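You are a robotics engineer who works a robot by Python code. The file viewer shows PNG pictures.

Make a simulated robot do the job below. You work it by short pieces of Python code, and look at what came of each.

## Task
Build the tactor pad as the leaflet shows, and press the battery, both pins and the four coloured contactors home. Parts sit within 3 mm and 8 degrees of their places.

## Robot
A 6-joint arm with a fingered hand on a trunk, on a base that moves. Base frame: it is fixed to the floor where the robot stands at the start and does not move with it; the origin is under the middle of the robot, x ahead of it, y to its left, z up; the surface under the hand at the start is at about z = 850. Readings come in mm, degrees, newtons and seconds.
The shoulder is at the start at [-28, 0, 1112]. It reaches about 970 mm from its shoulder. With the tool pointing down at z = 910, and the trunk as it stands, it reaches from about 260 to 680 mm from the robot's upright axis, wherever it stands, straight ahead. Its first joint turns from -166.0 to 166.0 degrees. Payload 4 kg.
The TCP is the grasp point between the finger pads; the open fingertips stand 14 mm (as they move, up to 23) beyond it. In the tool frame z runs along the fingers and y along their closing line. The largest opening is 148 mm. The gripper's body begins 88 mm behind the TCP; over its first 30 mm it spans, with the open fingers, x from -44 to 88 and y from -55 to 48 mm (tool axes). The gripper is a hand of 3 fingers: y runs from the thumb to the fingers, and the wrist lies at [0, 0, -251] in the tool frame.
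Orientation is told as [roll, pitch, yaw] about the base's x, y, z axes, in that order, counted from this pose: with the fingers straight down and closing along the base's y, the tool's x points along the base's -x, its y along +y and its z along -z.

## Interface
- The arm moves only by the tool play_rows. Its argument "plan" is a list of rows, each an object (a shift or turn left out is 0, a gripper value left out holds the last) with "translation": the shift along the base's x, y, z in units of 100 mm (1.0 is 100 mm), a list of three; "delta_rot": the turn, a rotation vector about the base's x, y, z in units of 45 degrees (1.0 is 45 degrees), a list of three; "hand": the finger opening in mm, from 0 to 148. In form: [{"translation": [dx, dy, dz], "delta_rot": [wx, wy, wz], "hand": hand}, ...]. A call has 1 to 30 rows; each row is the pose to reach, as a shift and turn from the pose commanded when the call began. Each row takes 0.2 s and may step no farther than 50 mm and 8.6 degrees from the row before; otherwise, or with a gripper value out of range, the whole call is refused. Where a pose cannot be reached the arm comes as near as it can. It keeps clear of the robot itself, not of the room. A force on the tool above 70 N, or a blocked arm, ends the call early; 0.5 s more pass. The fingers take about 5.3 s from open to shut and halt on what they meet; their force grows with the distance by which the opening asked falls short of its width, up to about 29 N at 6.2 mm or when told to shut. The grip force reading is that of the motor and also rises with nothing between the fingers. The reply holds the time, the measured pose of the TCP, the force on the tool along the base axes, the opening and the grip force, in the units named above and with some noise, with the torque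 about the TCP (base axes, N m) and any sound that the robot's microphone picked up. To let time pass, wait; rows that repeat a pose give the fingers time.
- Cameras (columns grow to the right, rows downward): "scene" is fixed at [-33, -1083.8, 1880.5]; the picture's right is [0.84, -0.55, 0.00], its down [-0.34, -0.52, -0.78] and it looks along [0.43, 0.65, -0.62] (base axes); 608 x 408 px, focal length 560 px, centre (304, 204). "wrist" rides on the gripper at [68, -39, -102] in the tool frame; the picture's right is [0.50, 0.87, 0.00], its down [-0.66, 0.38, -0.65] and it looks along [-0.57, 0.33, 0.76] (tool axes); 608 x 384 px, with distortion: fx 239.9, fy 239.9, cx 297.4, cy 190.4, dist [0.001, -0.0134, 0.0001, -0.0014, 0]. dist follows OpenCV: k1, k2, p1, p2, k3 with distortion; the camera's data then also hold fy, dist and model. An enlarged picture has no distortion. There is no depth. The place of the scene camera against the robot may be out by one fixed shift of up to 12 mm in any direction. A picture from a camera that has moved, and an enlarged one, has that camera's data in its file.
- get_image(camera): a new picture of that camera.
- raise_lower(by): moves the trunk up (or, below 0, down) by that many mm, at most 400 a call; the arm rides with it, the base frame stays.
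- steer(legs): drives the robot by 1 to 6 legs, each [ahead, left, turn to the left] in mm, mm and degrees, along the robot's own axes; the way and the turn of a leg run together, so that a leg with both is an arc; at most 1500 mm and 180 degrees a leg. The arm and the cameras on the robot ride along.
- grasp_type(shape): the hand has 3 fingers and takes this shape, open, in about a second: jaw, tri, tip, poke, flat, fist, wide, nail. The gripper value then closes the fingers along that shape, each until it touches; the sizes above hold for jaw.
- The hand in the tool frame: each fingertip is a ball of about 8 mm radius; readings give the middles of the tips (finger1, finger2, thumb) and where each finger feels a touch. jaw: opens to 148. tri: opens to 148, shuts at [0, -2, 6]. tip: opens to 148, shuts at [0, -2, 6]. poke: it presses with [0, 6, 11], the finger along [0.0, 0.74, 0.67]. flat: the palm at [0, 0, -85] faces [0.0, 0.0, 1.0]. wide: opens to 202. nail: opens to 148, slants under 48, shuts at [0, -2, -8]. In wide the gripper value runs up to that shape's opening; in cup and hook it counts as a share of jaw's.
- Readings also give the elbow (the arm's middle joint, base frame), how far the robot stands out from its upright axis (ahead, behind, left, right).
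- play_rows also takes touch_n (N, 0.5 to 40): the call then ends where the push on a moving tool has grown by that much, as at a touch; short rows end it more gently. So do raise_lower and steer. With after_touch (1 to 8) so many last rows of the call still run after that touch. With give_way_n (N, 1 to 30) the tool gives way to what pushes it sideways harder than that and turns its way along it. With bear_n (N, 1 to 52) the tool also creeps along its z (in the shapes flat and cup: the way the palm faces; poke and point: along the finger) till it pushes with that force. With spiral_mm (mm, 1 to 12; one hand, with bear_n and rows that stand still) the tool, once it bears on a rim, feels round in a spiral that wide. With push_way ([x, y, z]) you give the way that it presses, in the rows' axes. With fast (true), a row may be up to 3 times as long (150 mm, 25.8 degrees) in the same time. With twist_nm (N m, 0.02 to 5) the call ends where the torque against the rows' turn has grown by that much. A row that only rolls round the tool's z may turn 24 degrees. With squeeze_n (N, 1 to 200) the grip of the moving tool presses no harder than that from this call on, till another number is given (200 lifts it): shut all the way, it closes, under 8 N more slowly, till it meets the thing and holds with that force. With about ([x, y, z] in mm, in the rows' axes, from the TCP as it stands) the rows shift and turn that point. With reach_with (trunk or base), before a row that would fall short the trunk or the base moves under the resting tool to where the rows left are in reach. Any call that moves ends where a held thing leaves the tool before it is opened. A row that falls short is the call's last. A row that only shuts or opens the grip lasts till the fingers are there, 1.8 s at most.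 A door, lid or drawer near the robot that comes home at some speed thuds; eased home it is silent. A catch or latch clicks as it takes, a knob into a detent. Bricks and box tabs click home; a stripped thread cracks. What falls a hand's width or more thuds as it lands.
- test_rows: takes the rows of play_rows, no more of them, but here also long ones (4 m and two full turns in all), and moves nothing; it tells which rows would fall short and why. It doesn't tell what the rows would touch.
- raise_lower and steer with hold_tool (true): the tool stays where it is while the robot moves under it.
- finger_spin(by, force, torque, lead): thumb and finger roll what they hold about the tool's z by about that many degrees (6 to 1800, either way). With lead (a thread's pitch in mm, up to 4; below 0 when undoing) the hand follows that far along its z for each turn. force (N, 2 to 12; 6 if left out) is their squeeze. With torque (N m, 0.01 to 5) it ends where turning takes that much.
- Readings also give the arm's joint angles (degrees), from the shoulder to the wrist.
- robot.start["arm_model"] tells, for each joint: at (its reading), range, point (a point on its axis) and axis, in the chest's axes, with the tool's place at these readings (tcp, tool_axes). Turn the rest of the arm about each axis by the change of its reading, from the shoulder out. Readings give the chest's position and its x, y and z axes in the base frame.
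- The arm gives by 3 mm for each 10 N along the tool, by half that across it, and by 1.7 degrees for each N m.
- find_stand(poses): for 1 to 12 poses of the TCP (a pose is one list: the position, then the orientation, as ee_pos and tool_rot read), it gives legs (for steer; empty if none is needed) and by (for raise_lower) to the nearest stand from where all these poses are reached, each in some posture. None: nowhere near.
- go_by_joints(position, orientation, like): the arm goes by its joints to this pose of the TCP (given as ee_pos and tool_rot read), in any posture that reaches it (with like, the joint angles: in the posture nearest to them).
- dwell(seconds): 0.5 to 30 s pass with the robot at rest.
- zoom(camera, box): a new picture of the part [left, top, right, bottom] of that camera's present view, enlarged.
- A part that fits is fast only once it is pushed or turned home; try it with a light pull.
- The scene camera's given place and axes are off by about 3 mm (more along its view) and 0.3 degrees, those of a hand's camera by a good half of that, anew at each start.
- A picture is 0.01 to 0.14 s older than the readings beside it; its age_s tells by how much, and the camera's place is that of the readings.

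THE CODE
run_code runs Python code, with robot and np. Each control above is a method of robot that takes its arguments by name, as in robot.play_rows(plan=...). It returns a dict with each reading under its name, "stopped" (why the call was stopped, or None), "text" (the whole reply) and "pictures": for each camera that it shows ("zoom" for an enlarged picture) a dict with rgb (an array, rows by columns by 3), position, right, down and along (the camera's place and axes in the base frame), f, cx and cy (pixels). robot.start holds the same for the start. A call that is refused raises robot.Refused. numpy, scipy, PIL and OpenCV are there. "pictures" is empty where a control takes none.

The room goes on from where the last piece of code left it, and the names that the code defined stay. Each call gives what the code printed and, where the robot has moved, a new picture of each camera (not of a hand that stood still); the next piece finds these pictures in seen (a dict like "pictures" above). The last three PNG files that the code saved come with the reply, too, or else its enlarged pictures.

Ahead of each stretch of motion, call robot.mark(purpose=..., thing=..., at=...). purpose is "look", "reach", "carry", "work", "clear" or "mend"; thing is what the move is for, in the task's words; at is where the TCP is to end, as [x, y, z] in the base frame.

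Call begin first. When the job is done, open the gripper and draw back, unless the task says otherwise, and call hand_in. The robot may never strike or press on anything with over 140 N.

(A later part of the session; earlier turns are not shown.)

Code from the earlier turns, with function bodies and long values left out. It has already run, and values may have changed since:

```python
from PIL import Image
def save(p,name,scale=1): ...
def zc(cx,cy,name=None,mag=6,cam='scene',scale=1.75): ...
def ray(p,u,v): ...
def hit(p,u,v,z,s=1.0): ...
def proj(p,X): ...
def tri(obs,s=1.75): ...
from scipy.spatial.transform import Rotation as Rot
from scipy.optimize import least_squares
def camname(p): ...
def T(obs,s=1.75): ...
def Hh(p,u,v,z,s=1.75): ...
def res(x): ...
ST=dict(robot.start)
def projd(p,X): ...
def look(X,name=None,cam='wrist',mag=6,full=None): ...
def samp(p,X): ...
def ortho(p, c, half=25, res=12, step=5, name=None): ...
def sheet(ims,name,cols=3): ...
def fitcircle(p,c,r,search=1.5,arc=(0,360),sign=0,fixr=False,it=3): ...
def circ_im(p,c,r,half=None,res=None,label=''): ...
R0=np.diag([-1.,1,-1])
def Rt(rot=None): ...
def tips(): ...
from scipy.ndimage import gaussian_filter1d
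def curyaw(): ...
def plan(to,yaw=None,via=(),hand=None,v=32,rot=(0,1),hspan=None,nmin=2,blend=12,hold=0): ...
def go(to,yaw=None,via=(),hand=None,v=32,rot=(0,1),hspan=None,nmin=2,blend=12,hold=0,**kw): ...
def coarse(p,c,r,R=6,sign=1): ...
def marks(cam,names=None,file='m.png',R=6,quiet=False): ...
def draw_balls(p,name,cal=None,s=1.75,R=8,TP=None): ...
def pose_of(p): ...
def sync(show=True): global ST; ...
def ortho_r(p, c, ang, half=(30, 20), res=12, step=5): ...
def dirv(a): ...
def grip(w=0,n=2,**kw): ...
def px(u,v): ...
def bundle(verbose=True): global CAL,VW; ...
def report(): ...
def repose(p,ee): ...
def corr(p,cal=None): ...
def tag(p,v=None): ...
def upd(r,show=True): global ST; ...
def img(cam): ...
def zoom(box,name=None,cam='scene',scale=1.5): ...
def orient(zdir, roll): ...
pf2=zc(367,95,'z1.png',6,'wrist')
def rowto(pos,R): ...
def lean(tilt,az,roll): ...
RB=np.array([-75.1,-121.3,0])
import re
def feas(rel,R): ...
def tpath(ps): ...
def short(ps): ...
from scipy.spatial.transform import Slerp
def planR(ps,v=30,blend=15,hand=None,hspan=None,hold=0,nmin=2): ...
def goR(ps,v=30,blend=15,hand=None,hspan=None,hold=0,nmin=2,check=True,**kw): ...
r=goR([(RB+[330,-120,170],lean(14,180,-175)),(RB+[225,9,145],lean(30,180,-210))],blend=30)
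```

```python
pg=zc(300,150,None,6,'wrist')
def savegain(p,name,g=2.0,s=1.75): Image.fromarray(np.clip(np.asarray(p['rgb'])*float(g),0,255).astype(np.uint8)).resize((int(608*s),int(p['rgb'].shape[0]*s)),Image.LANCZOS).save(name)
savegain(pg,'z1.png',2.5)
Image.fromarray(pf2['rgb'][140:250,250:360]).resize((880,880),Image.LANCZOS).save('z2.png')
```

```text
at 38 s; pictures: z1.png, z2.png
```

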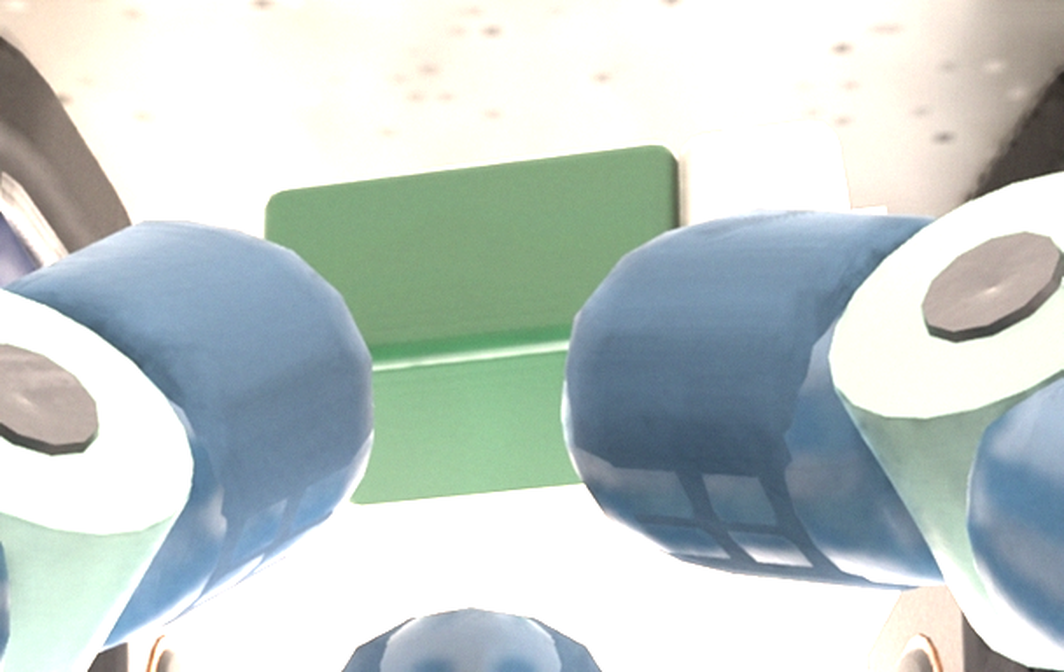

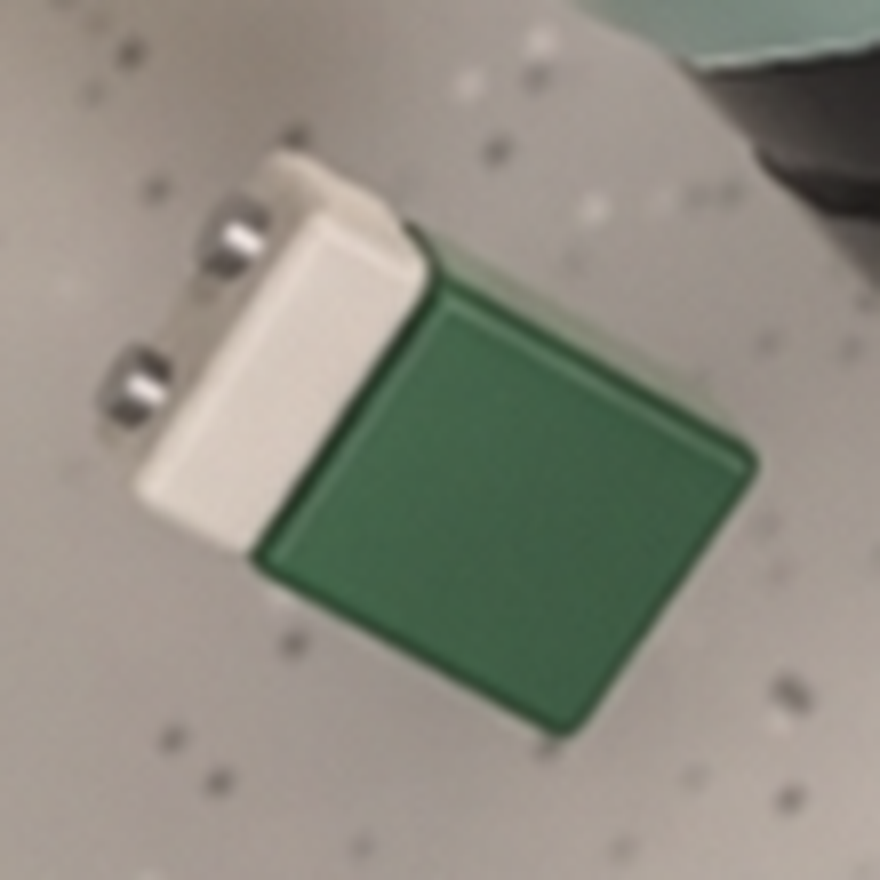

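```python
def bpt(x,s,t,h): return np.array([x[0],x[1],x[2]+h])+s*dirv(x[3])+t*dirv(x[3]+90)
P8=lambda u,v:np.array([u,v])/8+[250,140]-.5
def res(x):
    H=x[4];o=[];A=corr(pf2);B=corr(pg)
    for (s_,t_),uv in [((21.8,12.5),P8(762,460)),((21.8,-12.5),P8(567,742)),((-21.8,-12.5),P8(132,490))]: o+=list((proj(A,bpt(x,s_,t_,H-.5))-uv)/2.5)
    for s_,uv in [(22.1,px(265,192)),(-10.1,px(680,143)),(-22.1,px(838,124))]: o+=list((proj(B,bpt(x,s_,-12.4,.4))-uv)/1.5)
    for t_,uvs in [(-12.4,[px(372,362),px(570,341)]),(12.4,[px(355,503),px(581,483)])]:
        a,b=proj(B,bpt(x,20,t_,H-.4)),proj(B,bpt(x,-20,t_,H-.4));n=np.array([b[1]-a[1],a[0]-b[0]]);n/=np.linalg.norm(n)
        o+=[n@(uv-a)/1.5 for uv in uvs]
    return o
s=least_squares(res,[98,-113,62,103,17]);print(s.x,np.round(s.fun,1));BX=s.x
print(BX[:3]-RB,ST['robot x, y, heading'])
```

```text
[  94.62 -120.06   92.02  101.89   16.16] [ 2.5  0.6  2.3  0.5  2.4  0.5 -0.2  0.  -0.2 -0.   1.2 -0.1 -1.6 -1.4
  1.7  1.3]
[169.72   1.24  92.02] [-75.4, -121.3, -0.4]
at 38 s; pictures: none, as the robot has not moved
```

```python
def pinchR(tilt,az): return lean(tilt,az,az-30)   # finger 2 toward az (raised), finger 1 and thumb level
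for xy in [(172,-5),(200,-10),(220,-15),(235,-20)]:
    for tilt in (25,35):
        print(xy,tilt,[(az,short([((250,-10,135),pinchR(tilt,az)),((*xy,128),pinchR(tilt,az)),((*xy,114),pinchR(tilt,az))])) for az in (105,120,135,150,165)])
```

```text
(172, -5) 25 [(105, "2:robot's body:59.0/0.0"), (120, "2:robot's body:39.0/0.0"), (135, "2:robot's body:20.0/0.0"), (150, 'ok'), (165, 'ok')]
(172, -5) 35 [(105, "2:robot's body:46.0/0.0"), (120, "2:robot's body:21.0/0.0"), (135, "2:robot's body:5.0/0.0"), (150, 'ok'), (165, 'ok')]
(200, -10) 25 [(105, "2:robot's body:31.0/0.0"), (120, "2:robot's body:11.0/0.0"), (135, 'ok'), (150, 'ok'), (165, 'ok')]
(200, -10) 35 [(105, "2:robot's body:16.0/0.0"), (120, 'ok'), (135, 'ok'), (150, 'ok'), (165, 'ok')]
(220, -15) 25 [(105, "2:robot's body:11.0/0.0"), (120, 'ok'), (135, 'ok'), (150, 'ok'), (165, 'ok')]
(220, -15) 35 [(105, 'ok'), (120, 'ok'), (135, 'ok'), (150, 'ok'), (165, 'ok')]
(235, -20) 25 [(105, 'ok'), (120, 'ok'), (135, 'ok'), (150, 'ok'), (165, 'ok')]
(235, -20) 35 [(105, 'ok'), (120, 'ok'), (135, 'ok'), (150, 'ok'), (165, 'ok')]
at 38 s; pictures: scene, wrist
```

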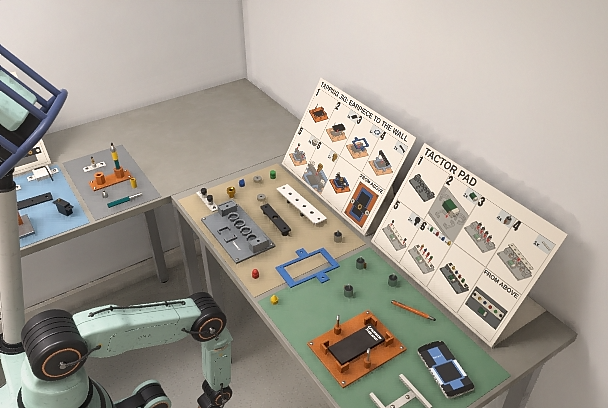

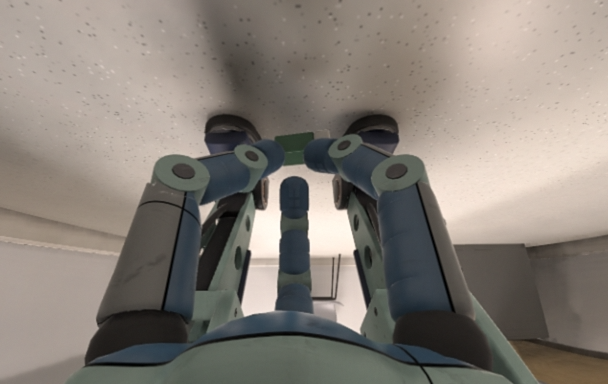

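```python
def tcp_for(M,R,w):
    r=w/2+8;return np.array(M,float)-R.as_matrix()@R0@np.array([.433*r,-.25*r,6])
R=pinchR(33,141)
robot.mark(purpose='mend',thing='battery',at=tcp_for([BX[0],BX[1],104],R,56).tolist())
r=goR([(tcp_for([BX[0]+14,BX[1]-6,124],R,56),R)],hand=56,nmin=8)
print(tips())
for az in (135,138,141,145):
    for tilt in (28,33,38):
        R=pinchR(tilt,az);print(az,tilt,short([(tcp_for([BX[0],BX[1],118],R,56)-RB,R),(tcp_for([BX[0],BX[1],95],R,56)-RB,R)]))
pg=zc(297,140,'z1.png',3,'wrist')
```

```text
time: 40.4 | ee_pos: [97.4, -119.5, 138.5] | tool_rot: [18.1, -28.4, 106.4] | force: [-0.3, 0.5, -0.1] | ft_torque: [-0.01, 0.02, 0.0] | grip_width: 56.6 | finger_force: 0.0 | fingertips: [[30.7, 17.5, 5.8], [-30.4, 17.8, 6.3], [-0.2, -36.2, 6.3]]
[[  87.33 -150.58  123.83]
 [  71.68  -98.97  152.56]
 [ 126.17 -102.31  123.43]]
135 28 1:robot's body:16.0/8.0
135 33 1:robot's body:15.0/6.0
135 38 1:robot's body:12.0/7.0
138 28 1:robot's body:16.0/6.0
138 33 1:robot's body:15.0/3.0
138 38 1:robot's body:10.0/4.0
141 28 1:robot's body:17.0/5.0
141 33 1:robot's body:14.0/0.0
141 38 2:robot's body:10.0/0.0
145 28 1:robot's body:17.0/7.0
145 33 2:robot's body:10.0/0.0
145 38 2:robot's body:10.0/0.0
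at 40 s; pictures: scene, wrist, z1.png
```

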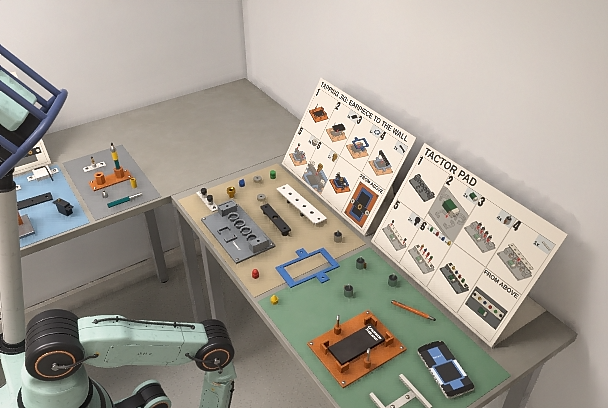

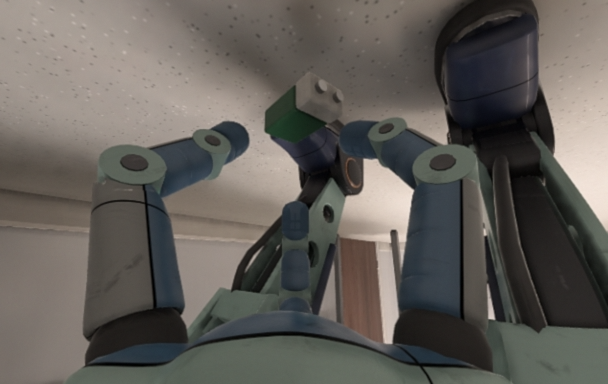

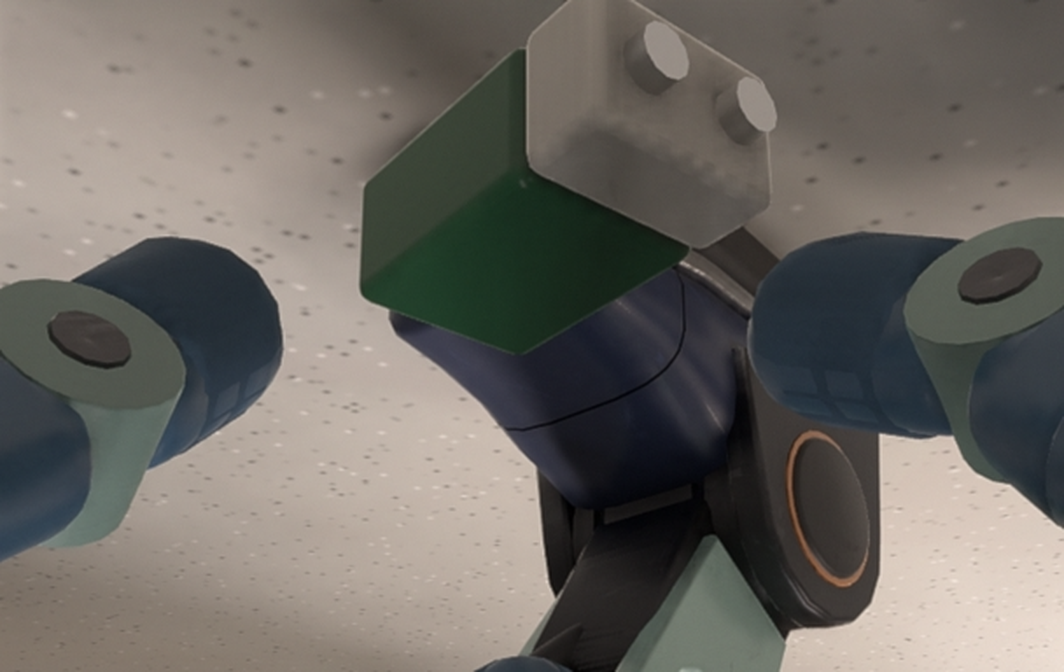

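```python
def fitbat(p,obs,x0,free=(0,1,2,3)):
    def res(y):
        x=np.array(x0,float);x[list(free)]=y;B=corr(p)
        return np.concatenate([proj(B,bpt(x,*m))-px(*uv) for m,uv in obs])
    s=least_squares(res,np.array(x0,float)[list(free)]);x=np.array(x0,float);x[list(free)]=s.x;print(x,np.round(s.fun,1));return x
ob=[((-25.6,-6.35,8.3),(666,50)),((-25.6,6.35,8.3),(757,104)),((21.8,-12.4,.5),(364,184)),((21.8,-12.4,16.1),(360,299)),((21.8,12.4,16.1),(520,356)),((-10.4,12.4,16.1),(690,249))]
bx=fitbat(pg,ob,BX[:4]);bx2=fitbat(pg,ob,BX[:4],(0,1,3))
for tilt in (36,38):
  R=pinchR(tilt,141.5)
  print(tilt,[(z,short([(tcp_for([BX[0]+2,BX[1],118],R,56)-RB,R),(tcp_for([BX[0],BX[1],z],R,56)-RB,R)])) for z in (106,105,104,103,102)])
```

```text
[  91.99 -119.6    89.72  102.64] [-0.   0.2 -1.4 -0.5 -0.2  0.4 -0.6 -1.4  0.3 -0.6  2.   1.7]
[  94.52 -121.47   92.02  103.24] [ 0.  -1.8  0.7 -1.8 -2.5  1.7 -3.1  1.4  0.7  2.3  3.8  3. ]
36 [(106, 'ok'), (105, 'ok'), (104, 'ok'), (103, 'ok'), (102, 'ok')]
38 [(106, 'ok'), (105, 'ok'), (104, 'ok'), (103, 'ok'), (102, 'ok')]
at 40 s; pictures: scene, wrist
```

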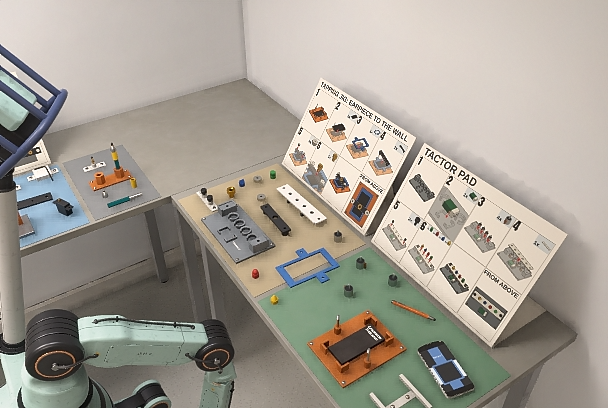

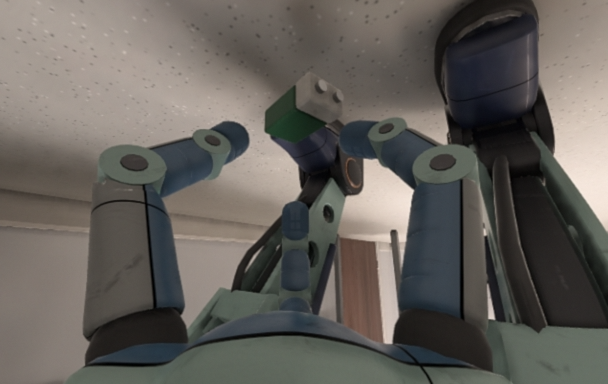

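```python
R=pinchR(37,141.5);c=np.array([93,-120.2])
r=goR([(tcp_for([c[0]+2,c[1],118],R,56),R),(tcp_for([c[0]+.5,c[1],101],R,56),R)],v=10,blend=3,check=False,touch_n=3)
print(tips())
pg=zc(297,140,'z1.png',3,'wrist')
```

```text
time: 42.0 | ee_pos: [85.7, -116.5, 119.7] | tool_rot: [20.7, -31.2, 105.6] | force: [-0.2, 0.2, 0.0] | ft_torque: [-0.02, 0.01, 0.02] | grip_width: 56.4 | finger_force: 0.0 | fingertips: [[30.7, 17.5, 5.8], [-30.4, 17.8, 6.3], [-0.2, -36.2, 6.3]] | out of reach, approached as far as the arm can: row 4 (row 4: the arm would meet the robot's body; short by 4.0 mm and 0.0 degrees)
[[  75.13 -147.13  104.45]
 [  60.58  -96.73  135.79]
 [ 113.52  -98.5   103.82]]
at 42 s; pictures: scene, wrist, z1.png
```

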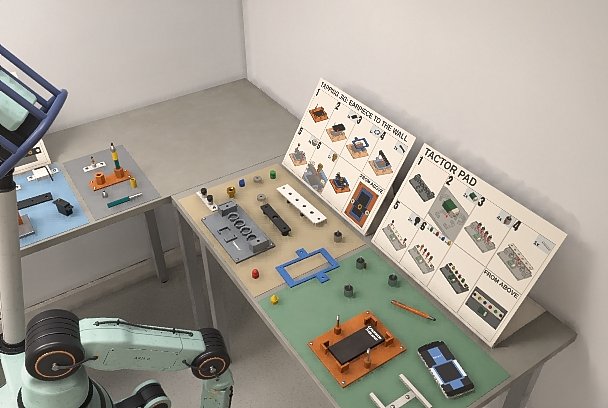

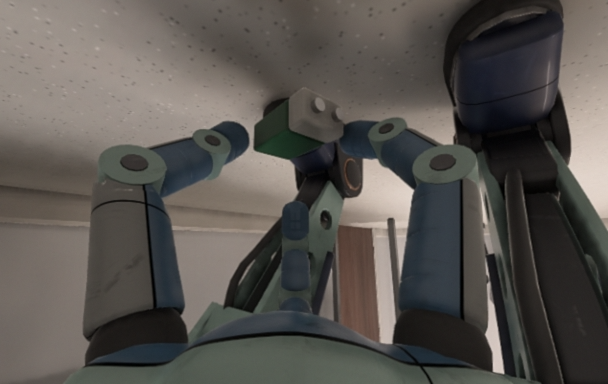

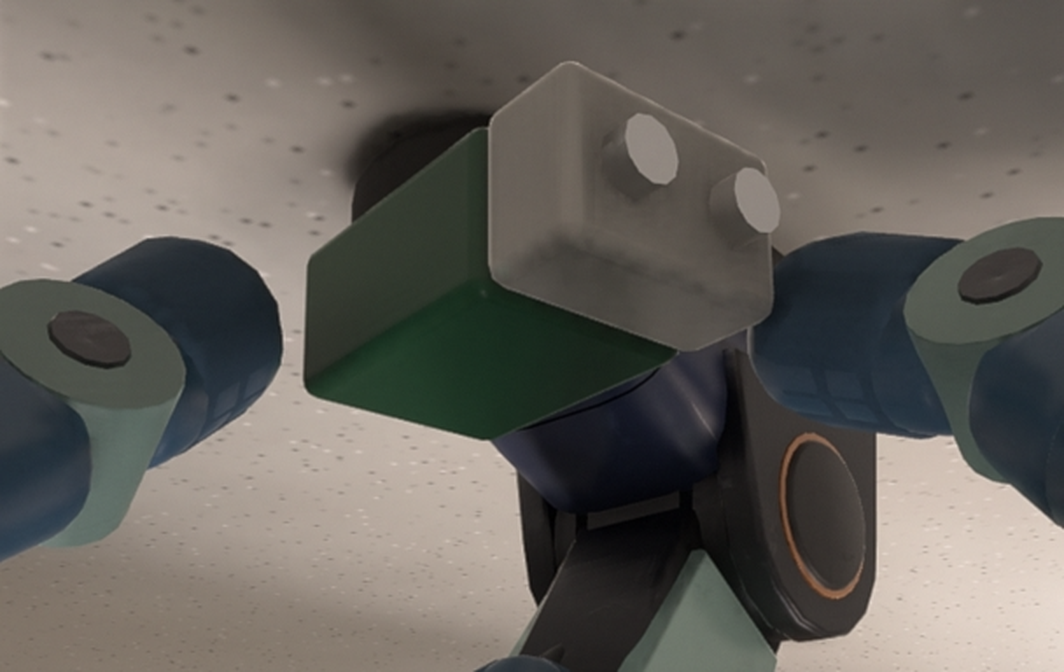

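```python
ob=[((-25.6,-6.35,8.3),(652,149)),((-25.6,6.35,8.3),(757,200)),((21.8,-12.4,.5),(308,259)),((21.8,-12.4,16.1),(304,393)),((21.8,12.4,16.1),(486,441)),((-10.4,12.4,16.1),(678,351)),((-21.8,-12.4,.5),(570,59))]
bx=fitbat(pg,ob,BX[:4])
def rel(ds,hand=None,**kw):
    rows=[{'translation':(np.array(d,float)/100).tolist()} for d in ds]
    if hand is not None:
        for r_,h in zip(rows,hand if not np.isscalar(hand) else [hand]*len(rows)): r_['hand']=float(h)
    return upd(robot.play_rows(plan=rows,**kw))
a=7*dirv(102)+[0,0,.3];ds=[a*.5,a]
for k in range(6): ds.append(ds[-1]+3.6*dirv(14+7*k))
print(robot.test_rows(plan=[{'translation':(d/100).tolist()} for d in ds])['text'])
rel(ds,touch_n=5);print(tips())
pg=zc(297,140,'z1.png',3,'wrist')
```

```text
[  91.87 -121.63   89.72  102.16] [ 0.8  0.5 -0.9  0.2 -0.3 -1.3 -0.8 -1.4  0.7 -0.8  2.5  1.5 -1.7  0.7]
would fall short: row 5, 6, 7 (row 5: the arm would meet the robot's body; short by 4.0 mm and 0.0 degrees; another posture of the arm reaches the last pose; with reach_with the robot looks for a place from which the rows are in reach)
fingertips at the last pose, as now bent (base frame): [[92.0, -126.0, 105.0], [78.0, -75.0, 137.0], [131.0, -77.0, 104.0]]
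time: 42.7 | ee_pos: [84.8, -111.8, 120.6] | tool_rot: [20.7, -31.1, 105.6] | force: [-0.3, 0.5, -1.2] | ft_torque: [-0.02, -0.02, -0.02] | grip_width: 56.4 | finger_force: 0.0 | fingertips: [[30.7, 17.5, 5.8], [-30.4, 17.8, 6.3], [-0.2, -36.2, 6.3]] | out of reach, approached as far as the arm can: row 2 (row 2: the arm would meet the robot's body; short by 5.0 mm and 0.0 degrees)
[[  74.23 -142.45  105.39]
 [  59.67  -92.    136.64]
 [ 112.63  -93.83  104.7 ]]
at 43 s; pictures: scene, wrist, z1.png
```

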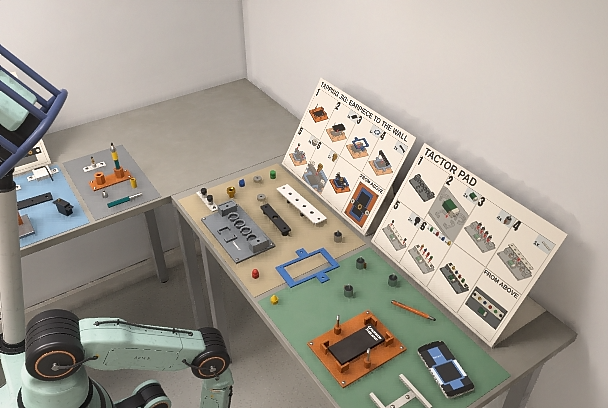

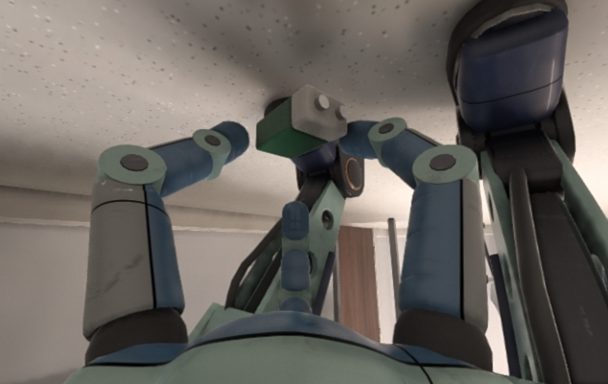

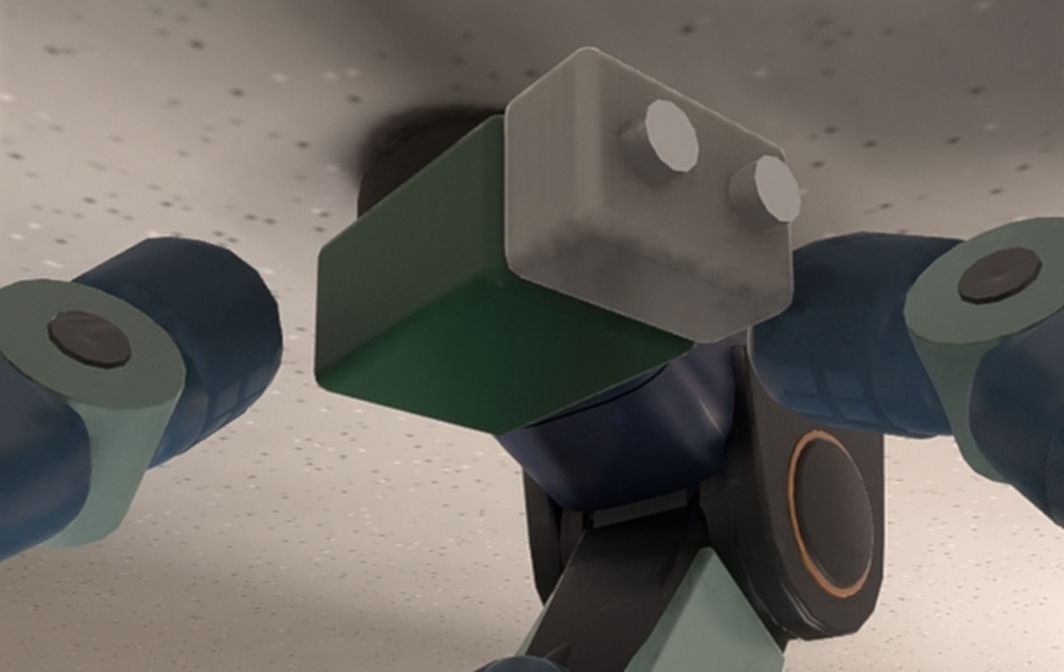

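```python
def tst(ds): 
    t=robot.test_rows(plan=[{'translation':(np.array(d,float)/100).tolist()} for d in ds])['text'];return re.sub(r'; with reach_with.*?reach\)','',t)
print(tst([[0,0,0]]))
for dz in (-1,0,0.5,1):
    ds=[np.array([0,0,dz])+3.6*dirv(14)]
    for k in range(1,7): ds.append(ds[-1]+3.6*dirv(14+6*k))
    print(dz,tst(ds))
print(tst([[40,0,0]]));print(tst([[0,0,-10]]));print(tst([[0,0,-20]]));print(tst([[-20,0,1]]))
```

```text
every row is in reach
fingertips at the last pose, as now bent (base frame): [[75.0, -142.0, 105.0], [60.0, -91.0, 137.0], [113.0, -93.0, 105.0]]
-1 would fall short: row 1, 2, 3, 4, 5, 6, 7 (row 1: the arm would meet the robot's body; short by 4.0 mm and 0.0 degrees; no clear posture reaches the last pose from here; it does with the base -71.0 mm ahead and 71.0 to the left
fingertips at the last pose, as now bent (base frame): [[96.0, -128.0, 104.0], [81.0, -78.0, 136.0], [134.0, -80.0, 104.0]]
0 would fall short: row 5, 6, 7 (row 5: the arm would meet the robot's body; short by 4.0 mm and 0.0 degrees; another posture of the arm reaches the last pose
fingertips at the last pose, as now bent (base frame): [[96.0, -128.0, 105.0], [81.0, -78.0, 137.0], [134.0, -80.0, 105.0]]
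0.5 every row is in reach
fingertips at the last pose, as now bent (base frame): [[96.0, -128.0, 105.0], [81.0, -78.0, 137.0], [134.0, -80.0, 105.0]]
1 every row is in reach
fingertips at the last pose, as now bent (base frame): [[96.0, -128.0, 106.0], [81.0, -78.0, 138.0], [134.0, -80.0, 106.0]]
every row is in reach
fingertips at the last pose, as now bent (base frame): [[115.0, -142.0, 105.0], [100.0, -91.0, 137.0], [153.0, -93.0, 105.0]]
would fall short: row 1 (row 1: the arm would meet the robot's body; short by 10.0 mm and 0.0 degrees; no clear posture reaches the last pose from here; it does with the base 0.0 mm ahead and -300.0 to the left
fingertips at the last pose, as now bent (base frame): [[75.0, -142.0, 95.0], [60.0, -91.0, 127.0], [113.0, -93.0, 95.0]]
would fall short: row 1 (row 1: the arm would meet the robot's body; short by 19.0 mm and 0.0 degrees; no clear posture reaches the last pose from here; it does with the base 0.0 mm ahead and -300.0 to the left
fingertips at the last pose, as now bent (base frame): [[75.0, -142.0, 85.0], [60.0, -91.0, 117.0], [113.0, -93.0, 85.0]]
would fall short: row 1 (row 1: the arm would meet the robot's body; short by 14.0 mm and 0.0 degrees; the last pose is in reach with the trunk moved by 50.0 mm
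fingertips at the last pose, as now bent (base frame): [[55.0, -142.0, 106.0], [40.0, -91.0, 138.0], [93.0, -93.0, 106.0]]
at 43 s; pictures: scene, wrist
```

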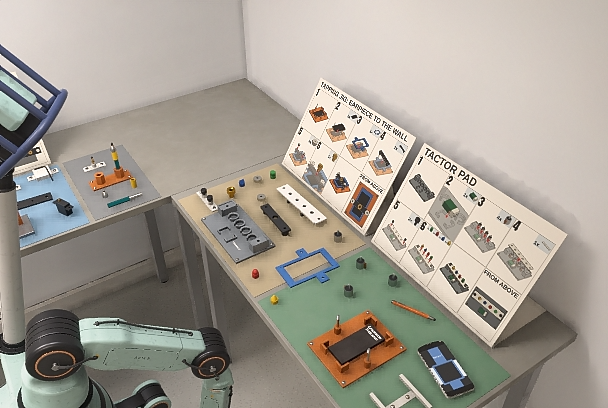

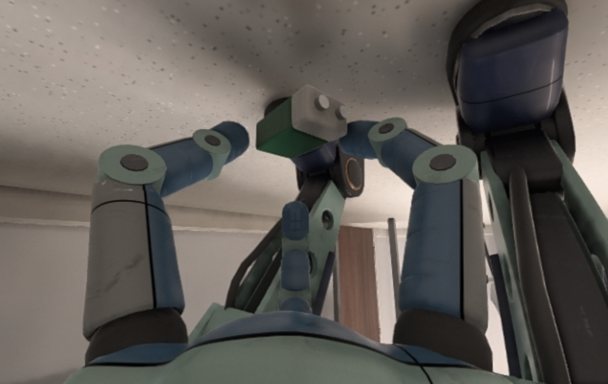

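```python
def tipsat(pos,R): return np.array(pos)+np.array(ST['fingertips'])@(R.as_matrix()@R0).T
R=lean(15,180,-90)   # thumb innermost
for y in (-90,-45,0,45,90):
    p1=np.array([330,y,62.]);p2=np.array([280,y,62.])
    s_=short([((260,0,150),pinchR(30,170)),((330,y,150),R),(p1,R),(p2,R)])
    print(y,s_,tipsat(RB+p2,R)[2])
```

```text
-90 4:robot's body:26.0/0.0 [ 168.3  -211.5    65.28]
-45 4:robot's body:38.0/0.0 [ 168.3  -166.5    65.28]
0 4:robot's body:41.0/0.0 [ 168.3  -121.5    65.28]
45 4:robot's body:37.0/0.0 [168.3  -76.5   65.28]
90 4:robot's body:26.0/0.0 [168.3  -31.5   65.28]
at 43 s; pictures: scene, wrist
```

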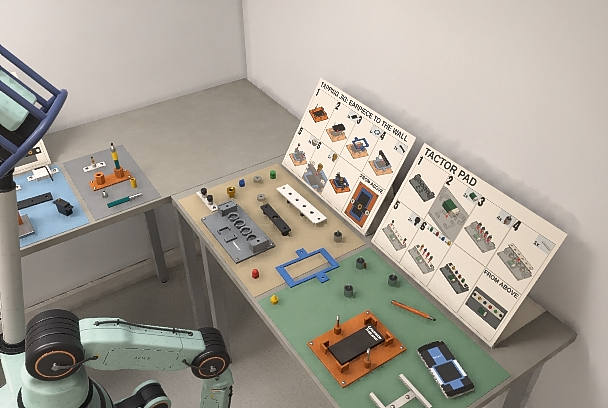

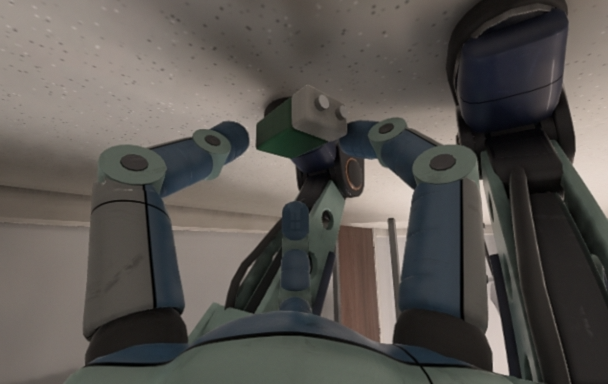

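```python
R=lean(20,180,-90)
for z in (72,78,83,88,93):
    p1=np.array([325,0,z]);p2=np.array([290,0,z])
    print(z,short([((260,0,150),pinchR(30,170)),((325,0,150),R),(p1,R),(p2,R)]),tipsat(RB+p2,R)[2])
ds=[np.array([0,0,.5])+3.6*dirv(14)]
for k in range(1,7): ds.append(ds[-1]+3.6*dirv(14+6*k))
rel(ds,touch_n=5);print(tips())
pg=zc(297,140,'z1.png',3,'wrist')
```

```text
72 4:robot's body:26.0/0.0 [ 178.73 -121.5    78.46]
78 4:robot's body:26.0/0.0 [ 178.73 -121.5    84.46]
83 4:robot's body:26.0/0.0 [ 178.73 -121.5    89.46]
88 4:robot's body:25.0/0.0 [ 178.73 -121.5    94.46]
93 4:robot's body:22.0/0.0 [ 178.73 -121.5    99.46]
time: 44.5 | ee_pos: [105.8, -98.6, 121.0] | tool_rot: [20.8, -31.1, 105.6] | force: [-0.4, -0.5, -0.4] | ft_torque: [0.0, -0.01, 0.03] | grip_width: 56.6 | finger_force: 0.1 | fingertips: [[30.7, 17.5, 5.8], [-30.4, 17.8, 6.3], [-0.2, -36.2, 6.3]]
[[  95.24 -129.27  105.82]
 [  80.68  -78.82  137.07]
 [ 133.59  -80.61  105.05]]
at 44 s; pictures: scene, wrist, z1.png
```

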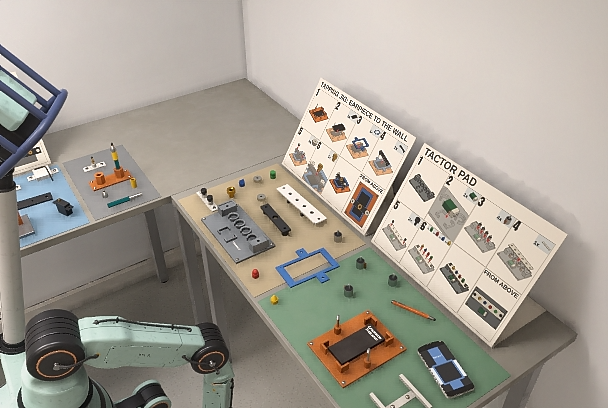

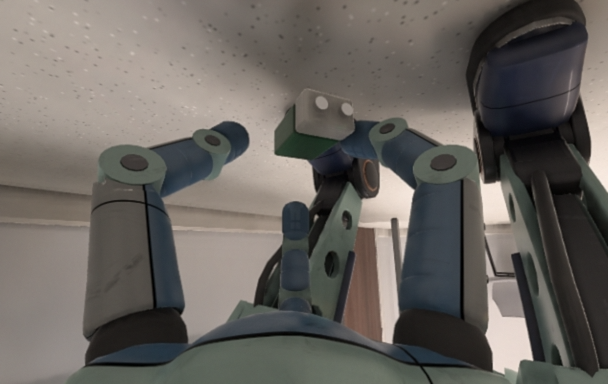

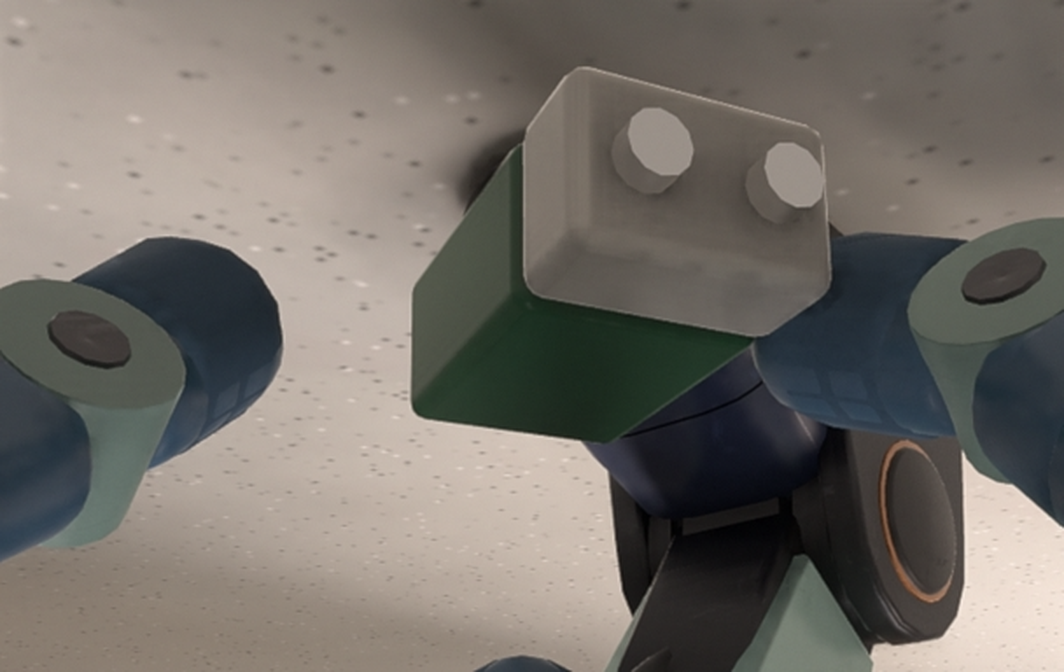

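```python
ob=[((-25.6,-6.35,8.3),(660,143)),((-25.6,6.35,8.3),(793,175)),((21.8,-12.4,.5),(413,288)),((21.8,-12.4,16.1),(412,415)),((21.8,12.4,16.1),(610,444)),((-10.4,12.4,16.1),(752,339)),((-21.8,-12.4,.5),(576,64)),((-21.8,12.4,.5),(821,129))]
bx=fitbat(pg,ob,[105,-112,90,122])
R=pinchR(35,bx[3]+8)
ps=[(tcp_for([bx[0],bx[1],108.2],R,38),R)]
print(robot.test_rows(plan=planR(ps))['text'])
```

```text
[ 106.7  -109.23   91.22  118.26] [ 0.9 -1.  -0.5 -0.6 -0.  -0.7 -0.5 -0.  -0.6 -0.6  3.3 -0.  -1.5  1.1
 -1.   1.6]
every row is in reach
fingertips at the last pose, as now bent (base frame): [[85.0, -129.0, 105.0], [83.0, -76.0, 136.0], [135.0, -92.0, 105.0]]
at 44 s; pictures: scene, wrist
```

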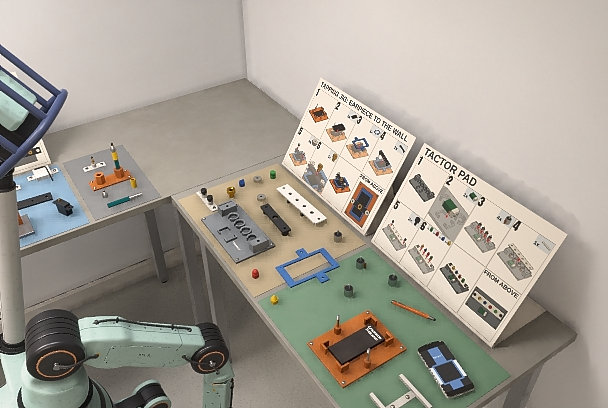

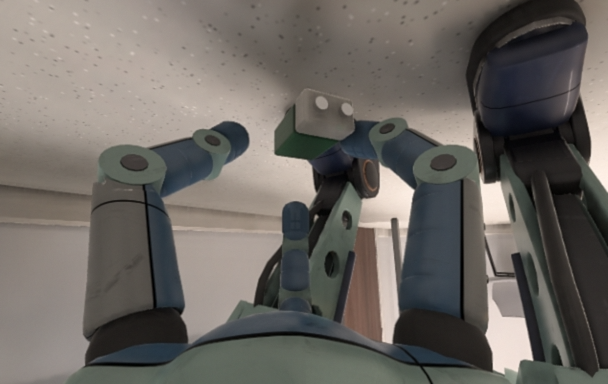

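```python
c=np.array([106.2,-108.6,0])
goR([(tcp_for(c+[0,0,108.6],R,38),R)],v=5,hand=38,hspan=.5,hold=3,check=False);print(tips())
for dz in (-4,-3.5,-3,-2.5,-2): print(dz,tst([[0,0,dz],[12,0,dz]])[:60])
```

```text
time: 46.2 | ee_pos: [102.5, -101.1, 119.9] | tool_rot: [19.5, -30.4, 93.7] | force: [-0.2, -0.7, 0.6] | mean force: [0.2, 0.19, -0.39] | ft_torque: [0.03, 0.0, -0.01] | grip_width: 38.8 | finger_force: 0.1 | fingertips: [[24.0, 13.6, 7.0], [-24.3, 14.6, 5.1], [0.3, -26.3, 6.5]]
[[  88.64 -121.7   105.98]
 [  85.72  -81.22  132.25]
 [ 124.6   -92.37  106.89]]
-4 every row is in reach
fingertips at the last pose, as now be
-3.5 every row is in reach
fingertips at the last pose, as now be
-3 every row is in reach
fingertips at the last pose, as now be
-2.5 every row is in reach
fingertips at the last pose, as now be
-2 every row is in reach
fingertips at the last pose, as now be
at 46 s; pictures: scene, wrist
```

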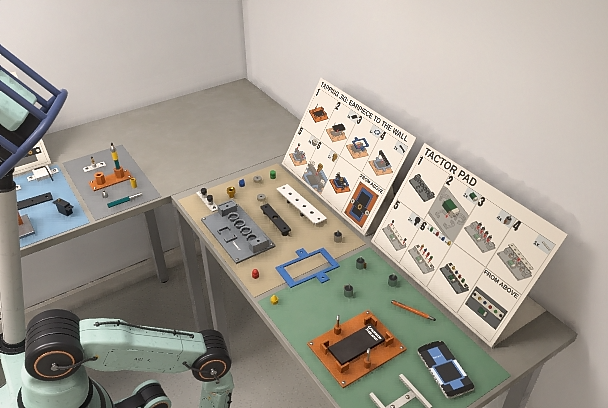

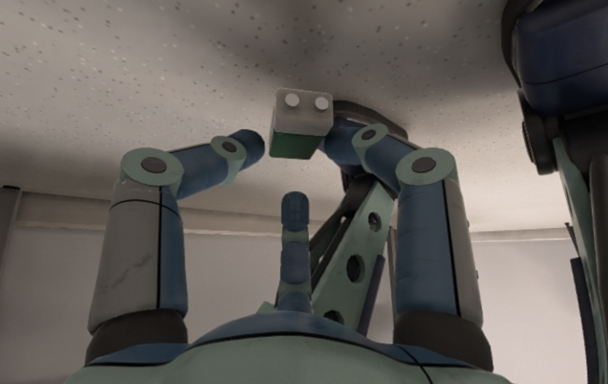

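```python
print(tst([[0,0,0]]))
for dz in (-4.5,-5,-6,-7,-8): print(dz,tst([[0,0,dz],[12,0,dz]])[:110])
print(tst([[0,0,-15]]))
pg=zc(297,140,'z1.png',3,'wrist')
```

```text
every row is in reach
fingertips at the last pose, as now bent (base frame): [[90.0, -121.0, 107.0], [86.0, -80.0, 132.0], [126.0, -92.0, 108.0]]
-4.5 would fall short: row 2 (row 2: the arm would meet the robot's body; short by 6.0 mm and 0.0 degrees; no clear
-5 would fall short: row 2 (row 2: the arm would meet the robot's body; short by 12.0 mm and 0.0 degrees; no clea
-6 would fall short: row 2 (row 2: the arm would meet the robot's body; short by 12.0 mm and 0.0 degrees; no clea
-7 would fall short: row 1, 2 (row 1: the arm would meet the robot's body; short by 3.0 mm and 0.0 degrees; no cl
-8 would fall short: row 1, 2 (row 1: the arm would meet the robot's body; short by 5.0 mm and 0.0 degrees; no cl
would fall short: row 1 (row 1: the arm would meet the robot's body; short by 12.0 mm and 0.0 degrees; no clear posture reaches the last pose from here; it does with the base 0.0 mm ahead and -300.0 to the left
fingertips at the last pose, as now bent (base frame): [[90.0, -121.0, 92.0], [86.0, -80.0, 117.0], [126.0, -92.0, 93.0]]
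at 46 s; pictures: scene, wrist, z1.png
```

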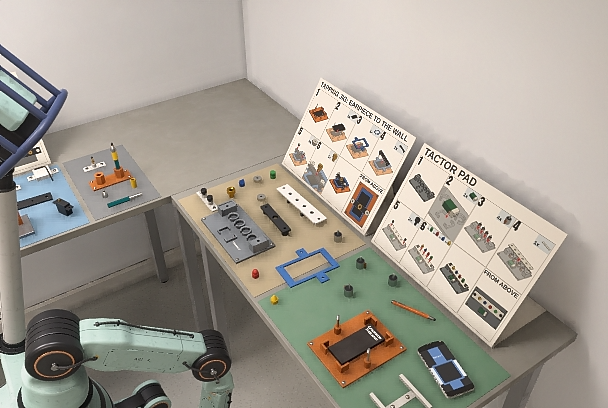

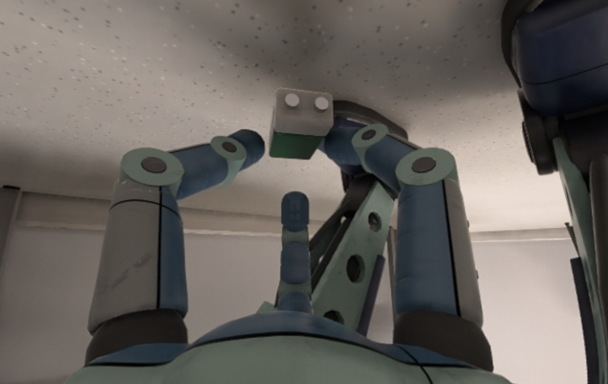

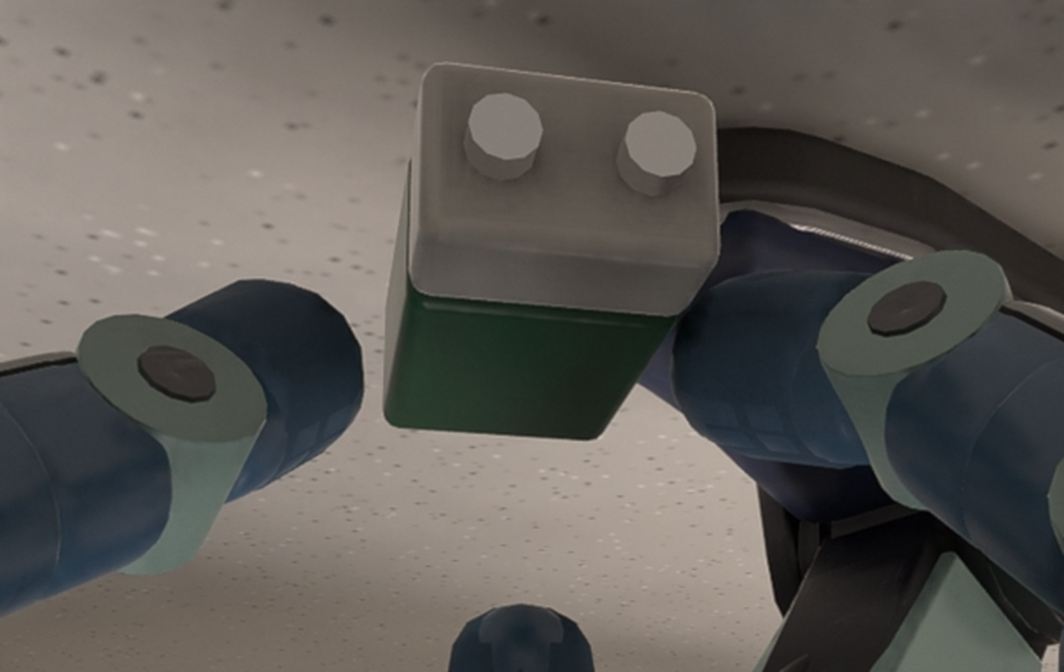

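```python
d=np.array([0,0,-4.])+0.8*dirv(216)
rel([d*.5,d,d,d,d],hand=[38,38,30,30,30],squeeze_n=4);print(tips())
pg=zc(297,140,'z1.png',3,'wrist')
```

```text
time: 47.6 | ee_pos: [100.9, -101.6, 117.9] | tool_rot: [19.5, -30.4, 93.7] | force: [0.6, -0.3, -0.1] | mean force: [0.21, 0.09, -0.1] | ft_torque: [-0.01, -0.02, 0.01] | grip_width: 28.5 | finger_force: 2.3 | fingertips: [[18.6, 11.6, 5.8], [-14.8, 9.0, 4.5], [0.6, -21.5, 6.3]] | touch: [[16.2, 6.1, 4.6], -, [2.3, -15.9, 5.7]]
[[  89.04 -117.63  107.11]
 [  90.07  -88.88  124.32]
 [ 118.63  -94.32  106.28]]
at 48 s; pictures: scene, wrist, z1.png
```

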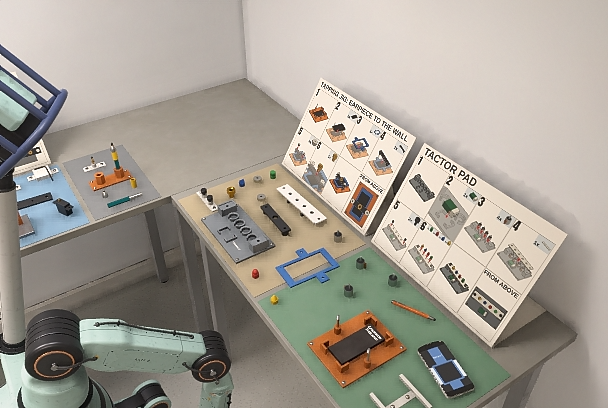

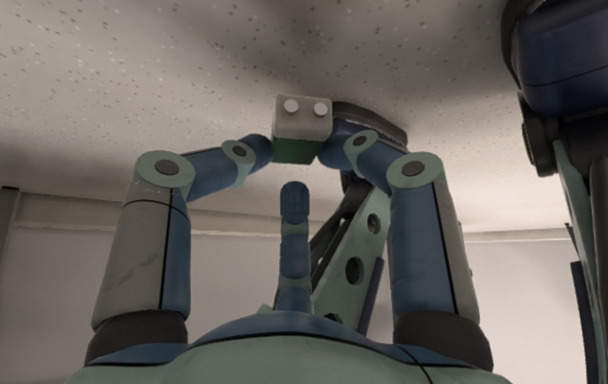

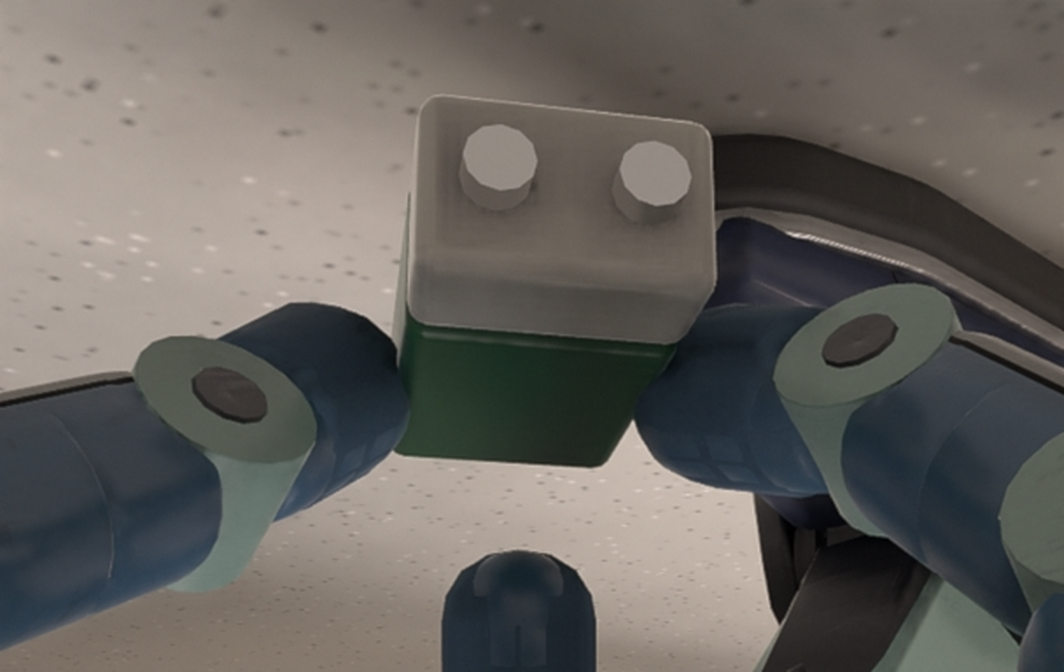

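```python
def Mnow(): t=tips();return (t[0]+t[2])/2
def Mtool(): t=np.array(ST['fingertips']);return (t[0]+t[2])/2
def tcpM(M,R): return np.array(M,float)-R.as_matrix()@R0@Mtool()
m0=Mnow();print(m0)
ps=[]
for f in (1/3,2/3,1):
    R=pinchR(35,126.3+f*58);ps.append((tcpM(m0+f*(np.array([170,-121.5,m0[2]])-m0)+[0,0,-.5],R),R))
goR(ps,v=8,blend=2);print(tips())
pg=zc(297,140,'z1.png',3,'wrist')
```

```text
[ 103.84 -105.98  106.7 ]
time: 50.1 | ee_pos: [166.1, -121.2, 117.3] | tool_rot: [19.3, -29.7, 148.8] | force: [-0.1, -0.3, -0.3] | ft_torque: [-0.02, 0.01, 0.02] | grip_width: 29.2 | finger_force: 0.5 | fingertips: [[20.6, 11.5, 5.8], [-19.1, 10.7, 5.0], [0.3, -22.8, 6.3]] | touch: [[18.8, 5.7, 6.2], -, [3.1, -16.0, 7.3]]
[[ 174.08 -140.96  105.64]
 [ 145.32 -122.35  125.74]
 [ 170.68 -101.25  105.44]]
at 50 s; pictures: scene, wrist, z1.png
```

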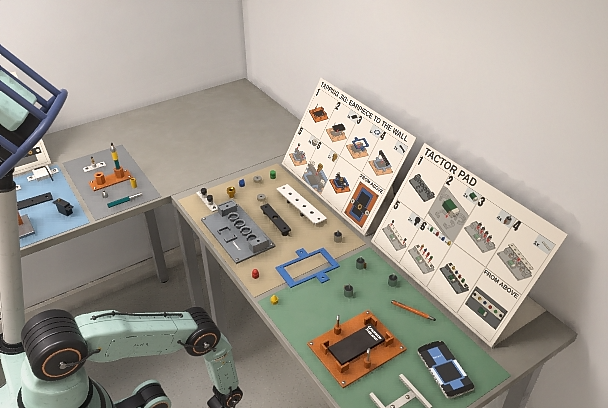

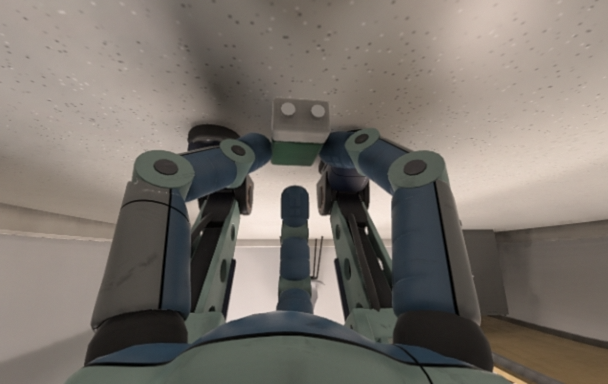

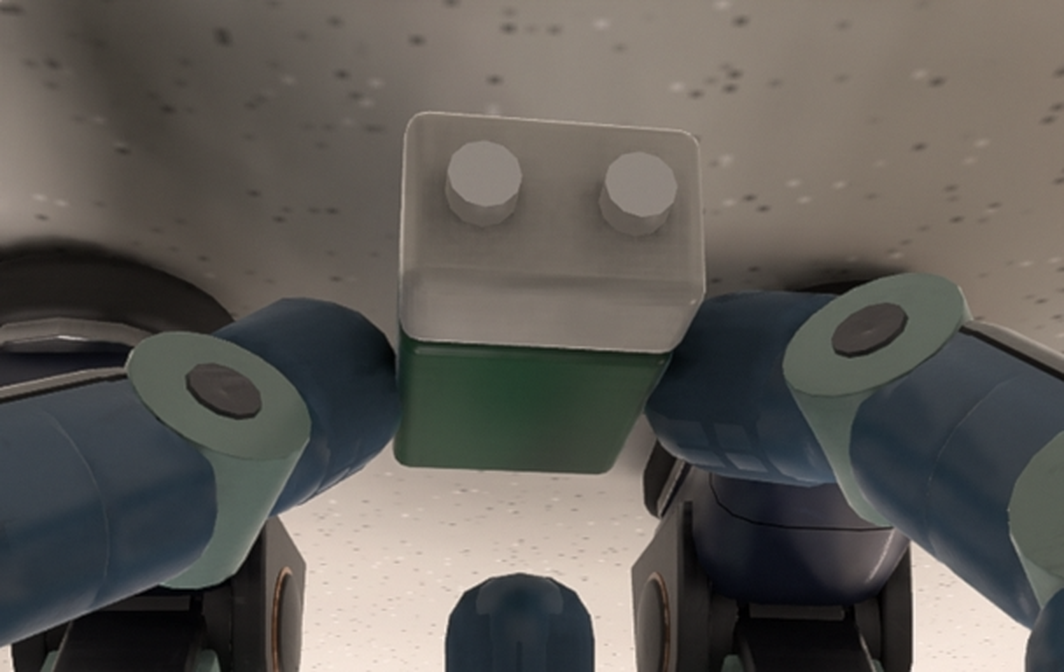

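```python
ob=[((-25.6,-6.35,8.3),(484,174)),((-25.6,6.35,8.3),(641,184)),((21.8,-12.4,16.1),(395,463)),((21.8,12.4,16.1),(611,473)),((-10.4,12.4,16.1),(675,352)),((-21.8,-12.4,.5),(408,112)),((-21.8,12.4,.5),(697,133))]
bx=fitbat(pg,ob,[170,-121,90,180]);bx=fitbat(pg,ob,[170,-121,90,180],(0,1,3))
```

```text
[ 174.4  -121.36   91.65  176.95] [ 0.5 -1.1 -0.9 -0.8  1.3  1.4 -0.6  0.5 -1.5  1.4  1.4 -0.3 -0.1 -0.4]
[ 171.81 -121.59   90.    176.87] [ 1.9 -0.8 -2.  -0.6  2.9 -1.8 -1.4 -2.7 -3.1 -0.8  3.8  0.9 -2.   0.6]
at 50 s; pictures: none, as the robot has not moved
```

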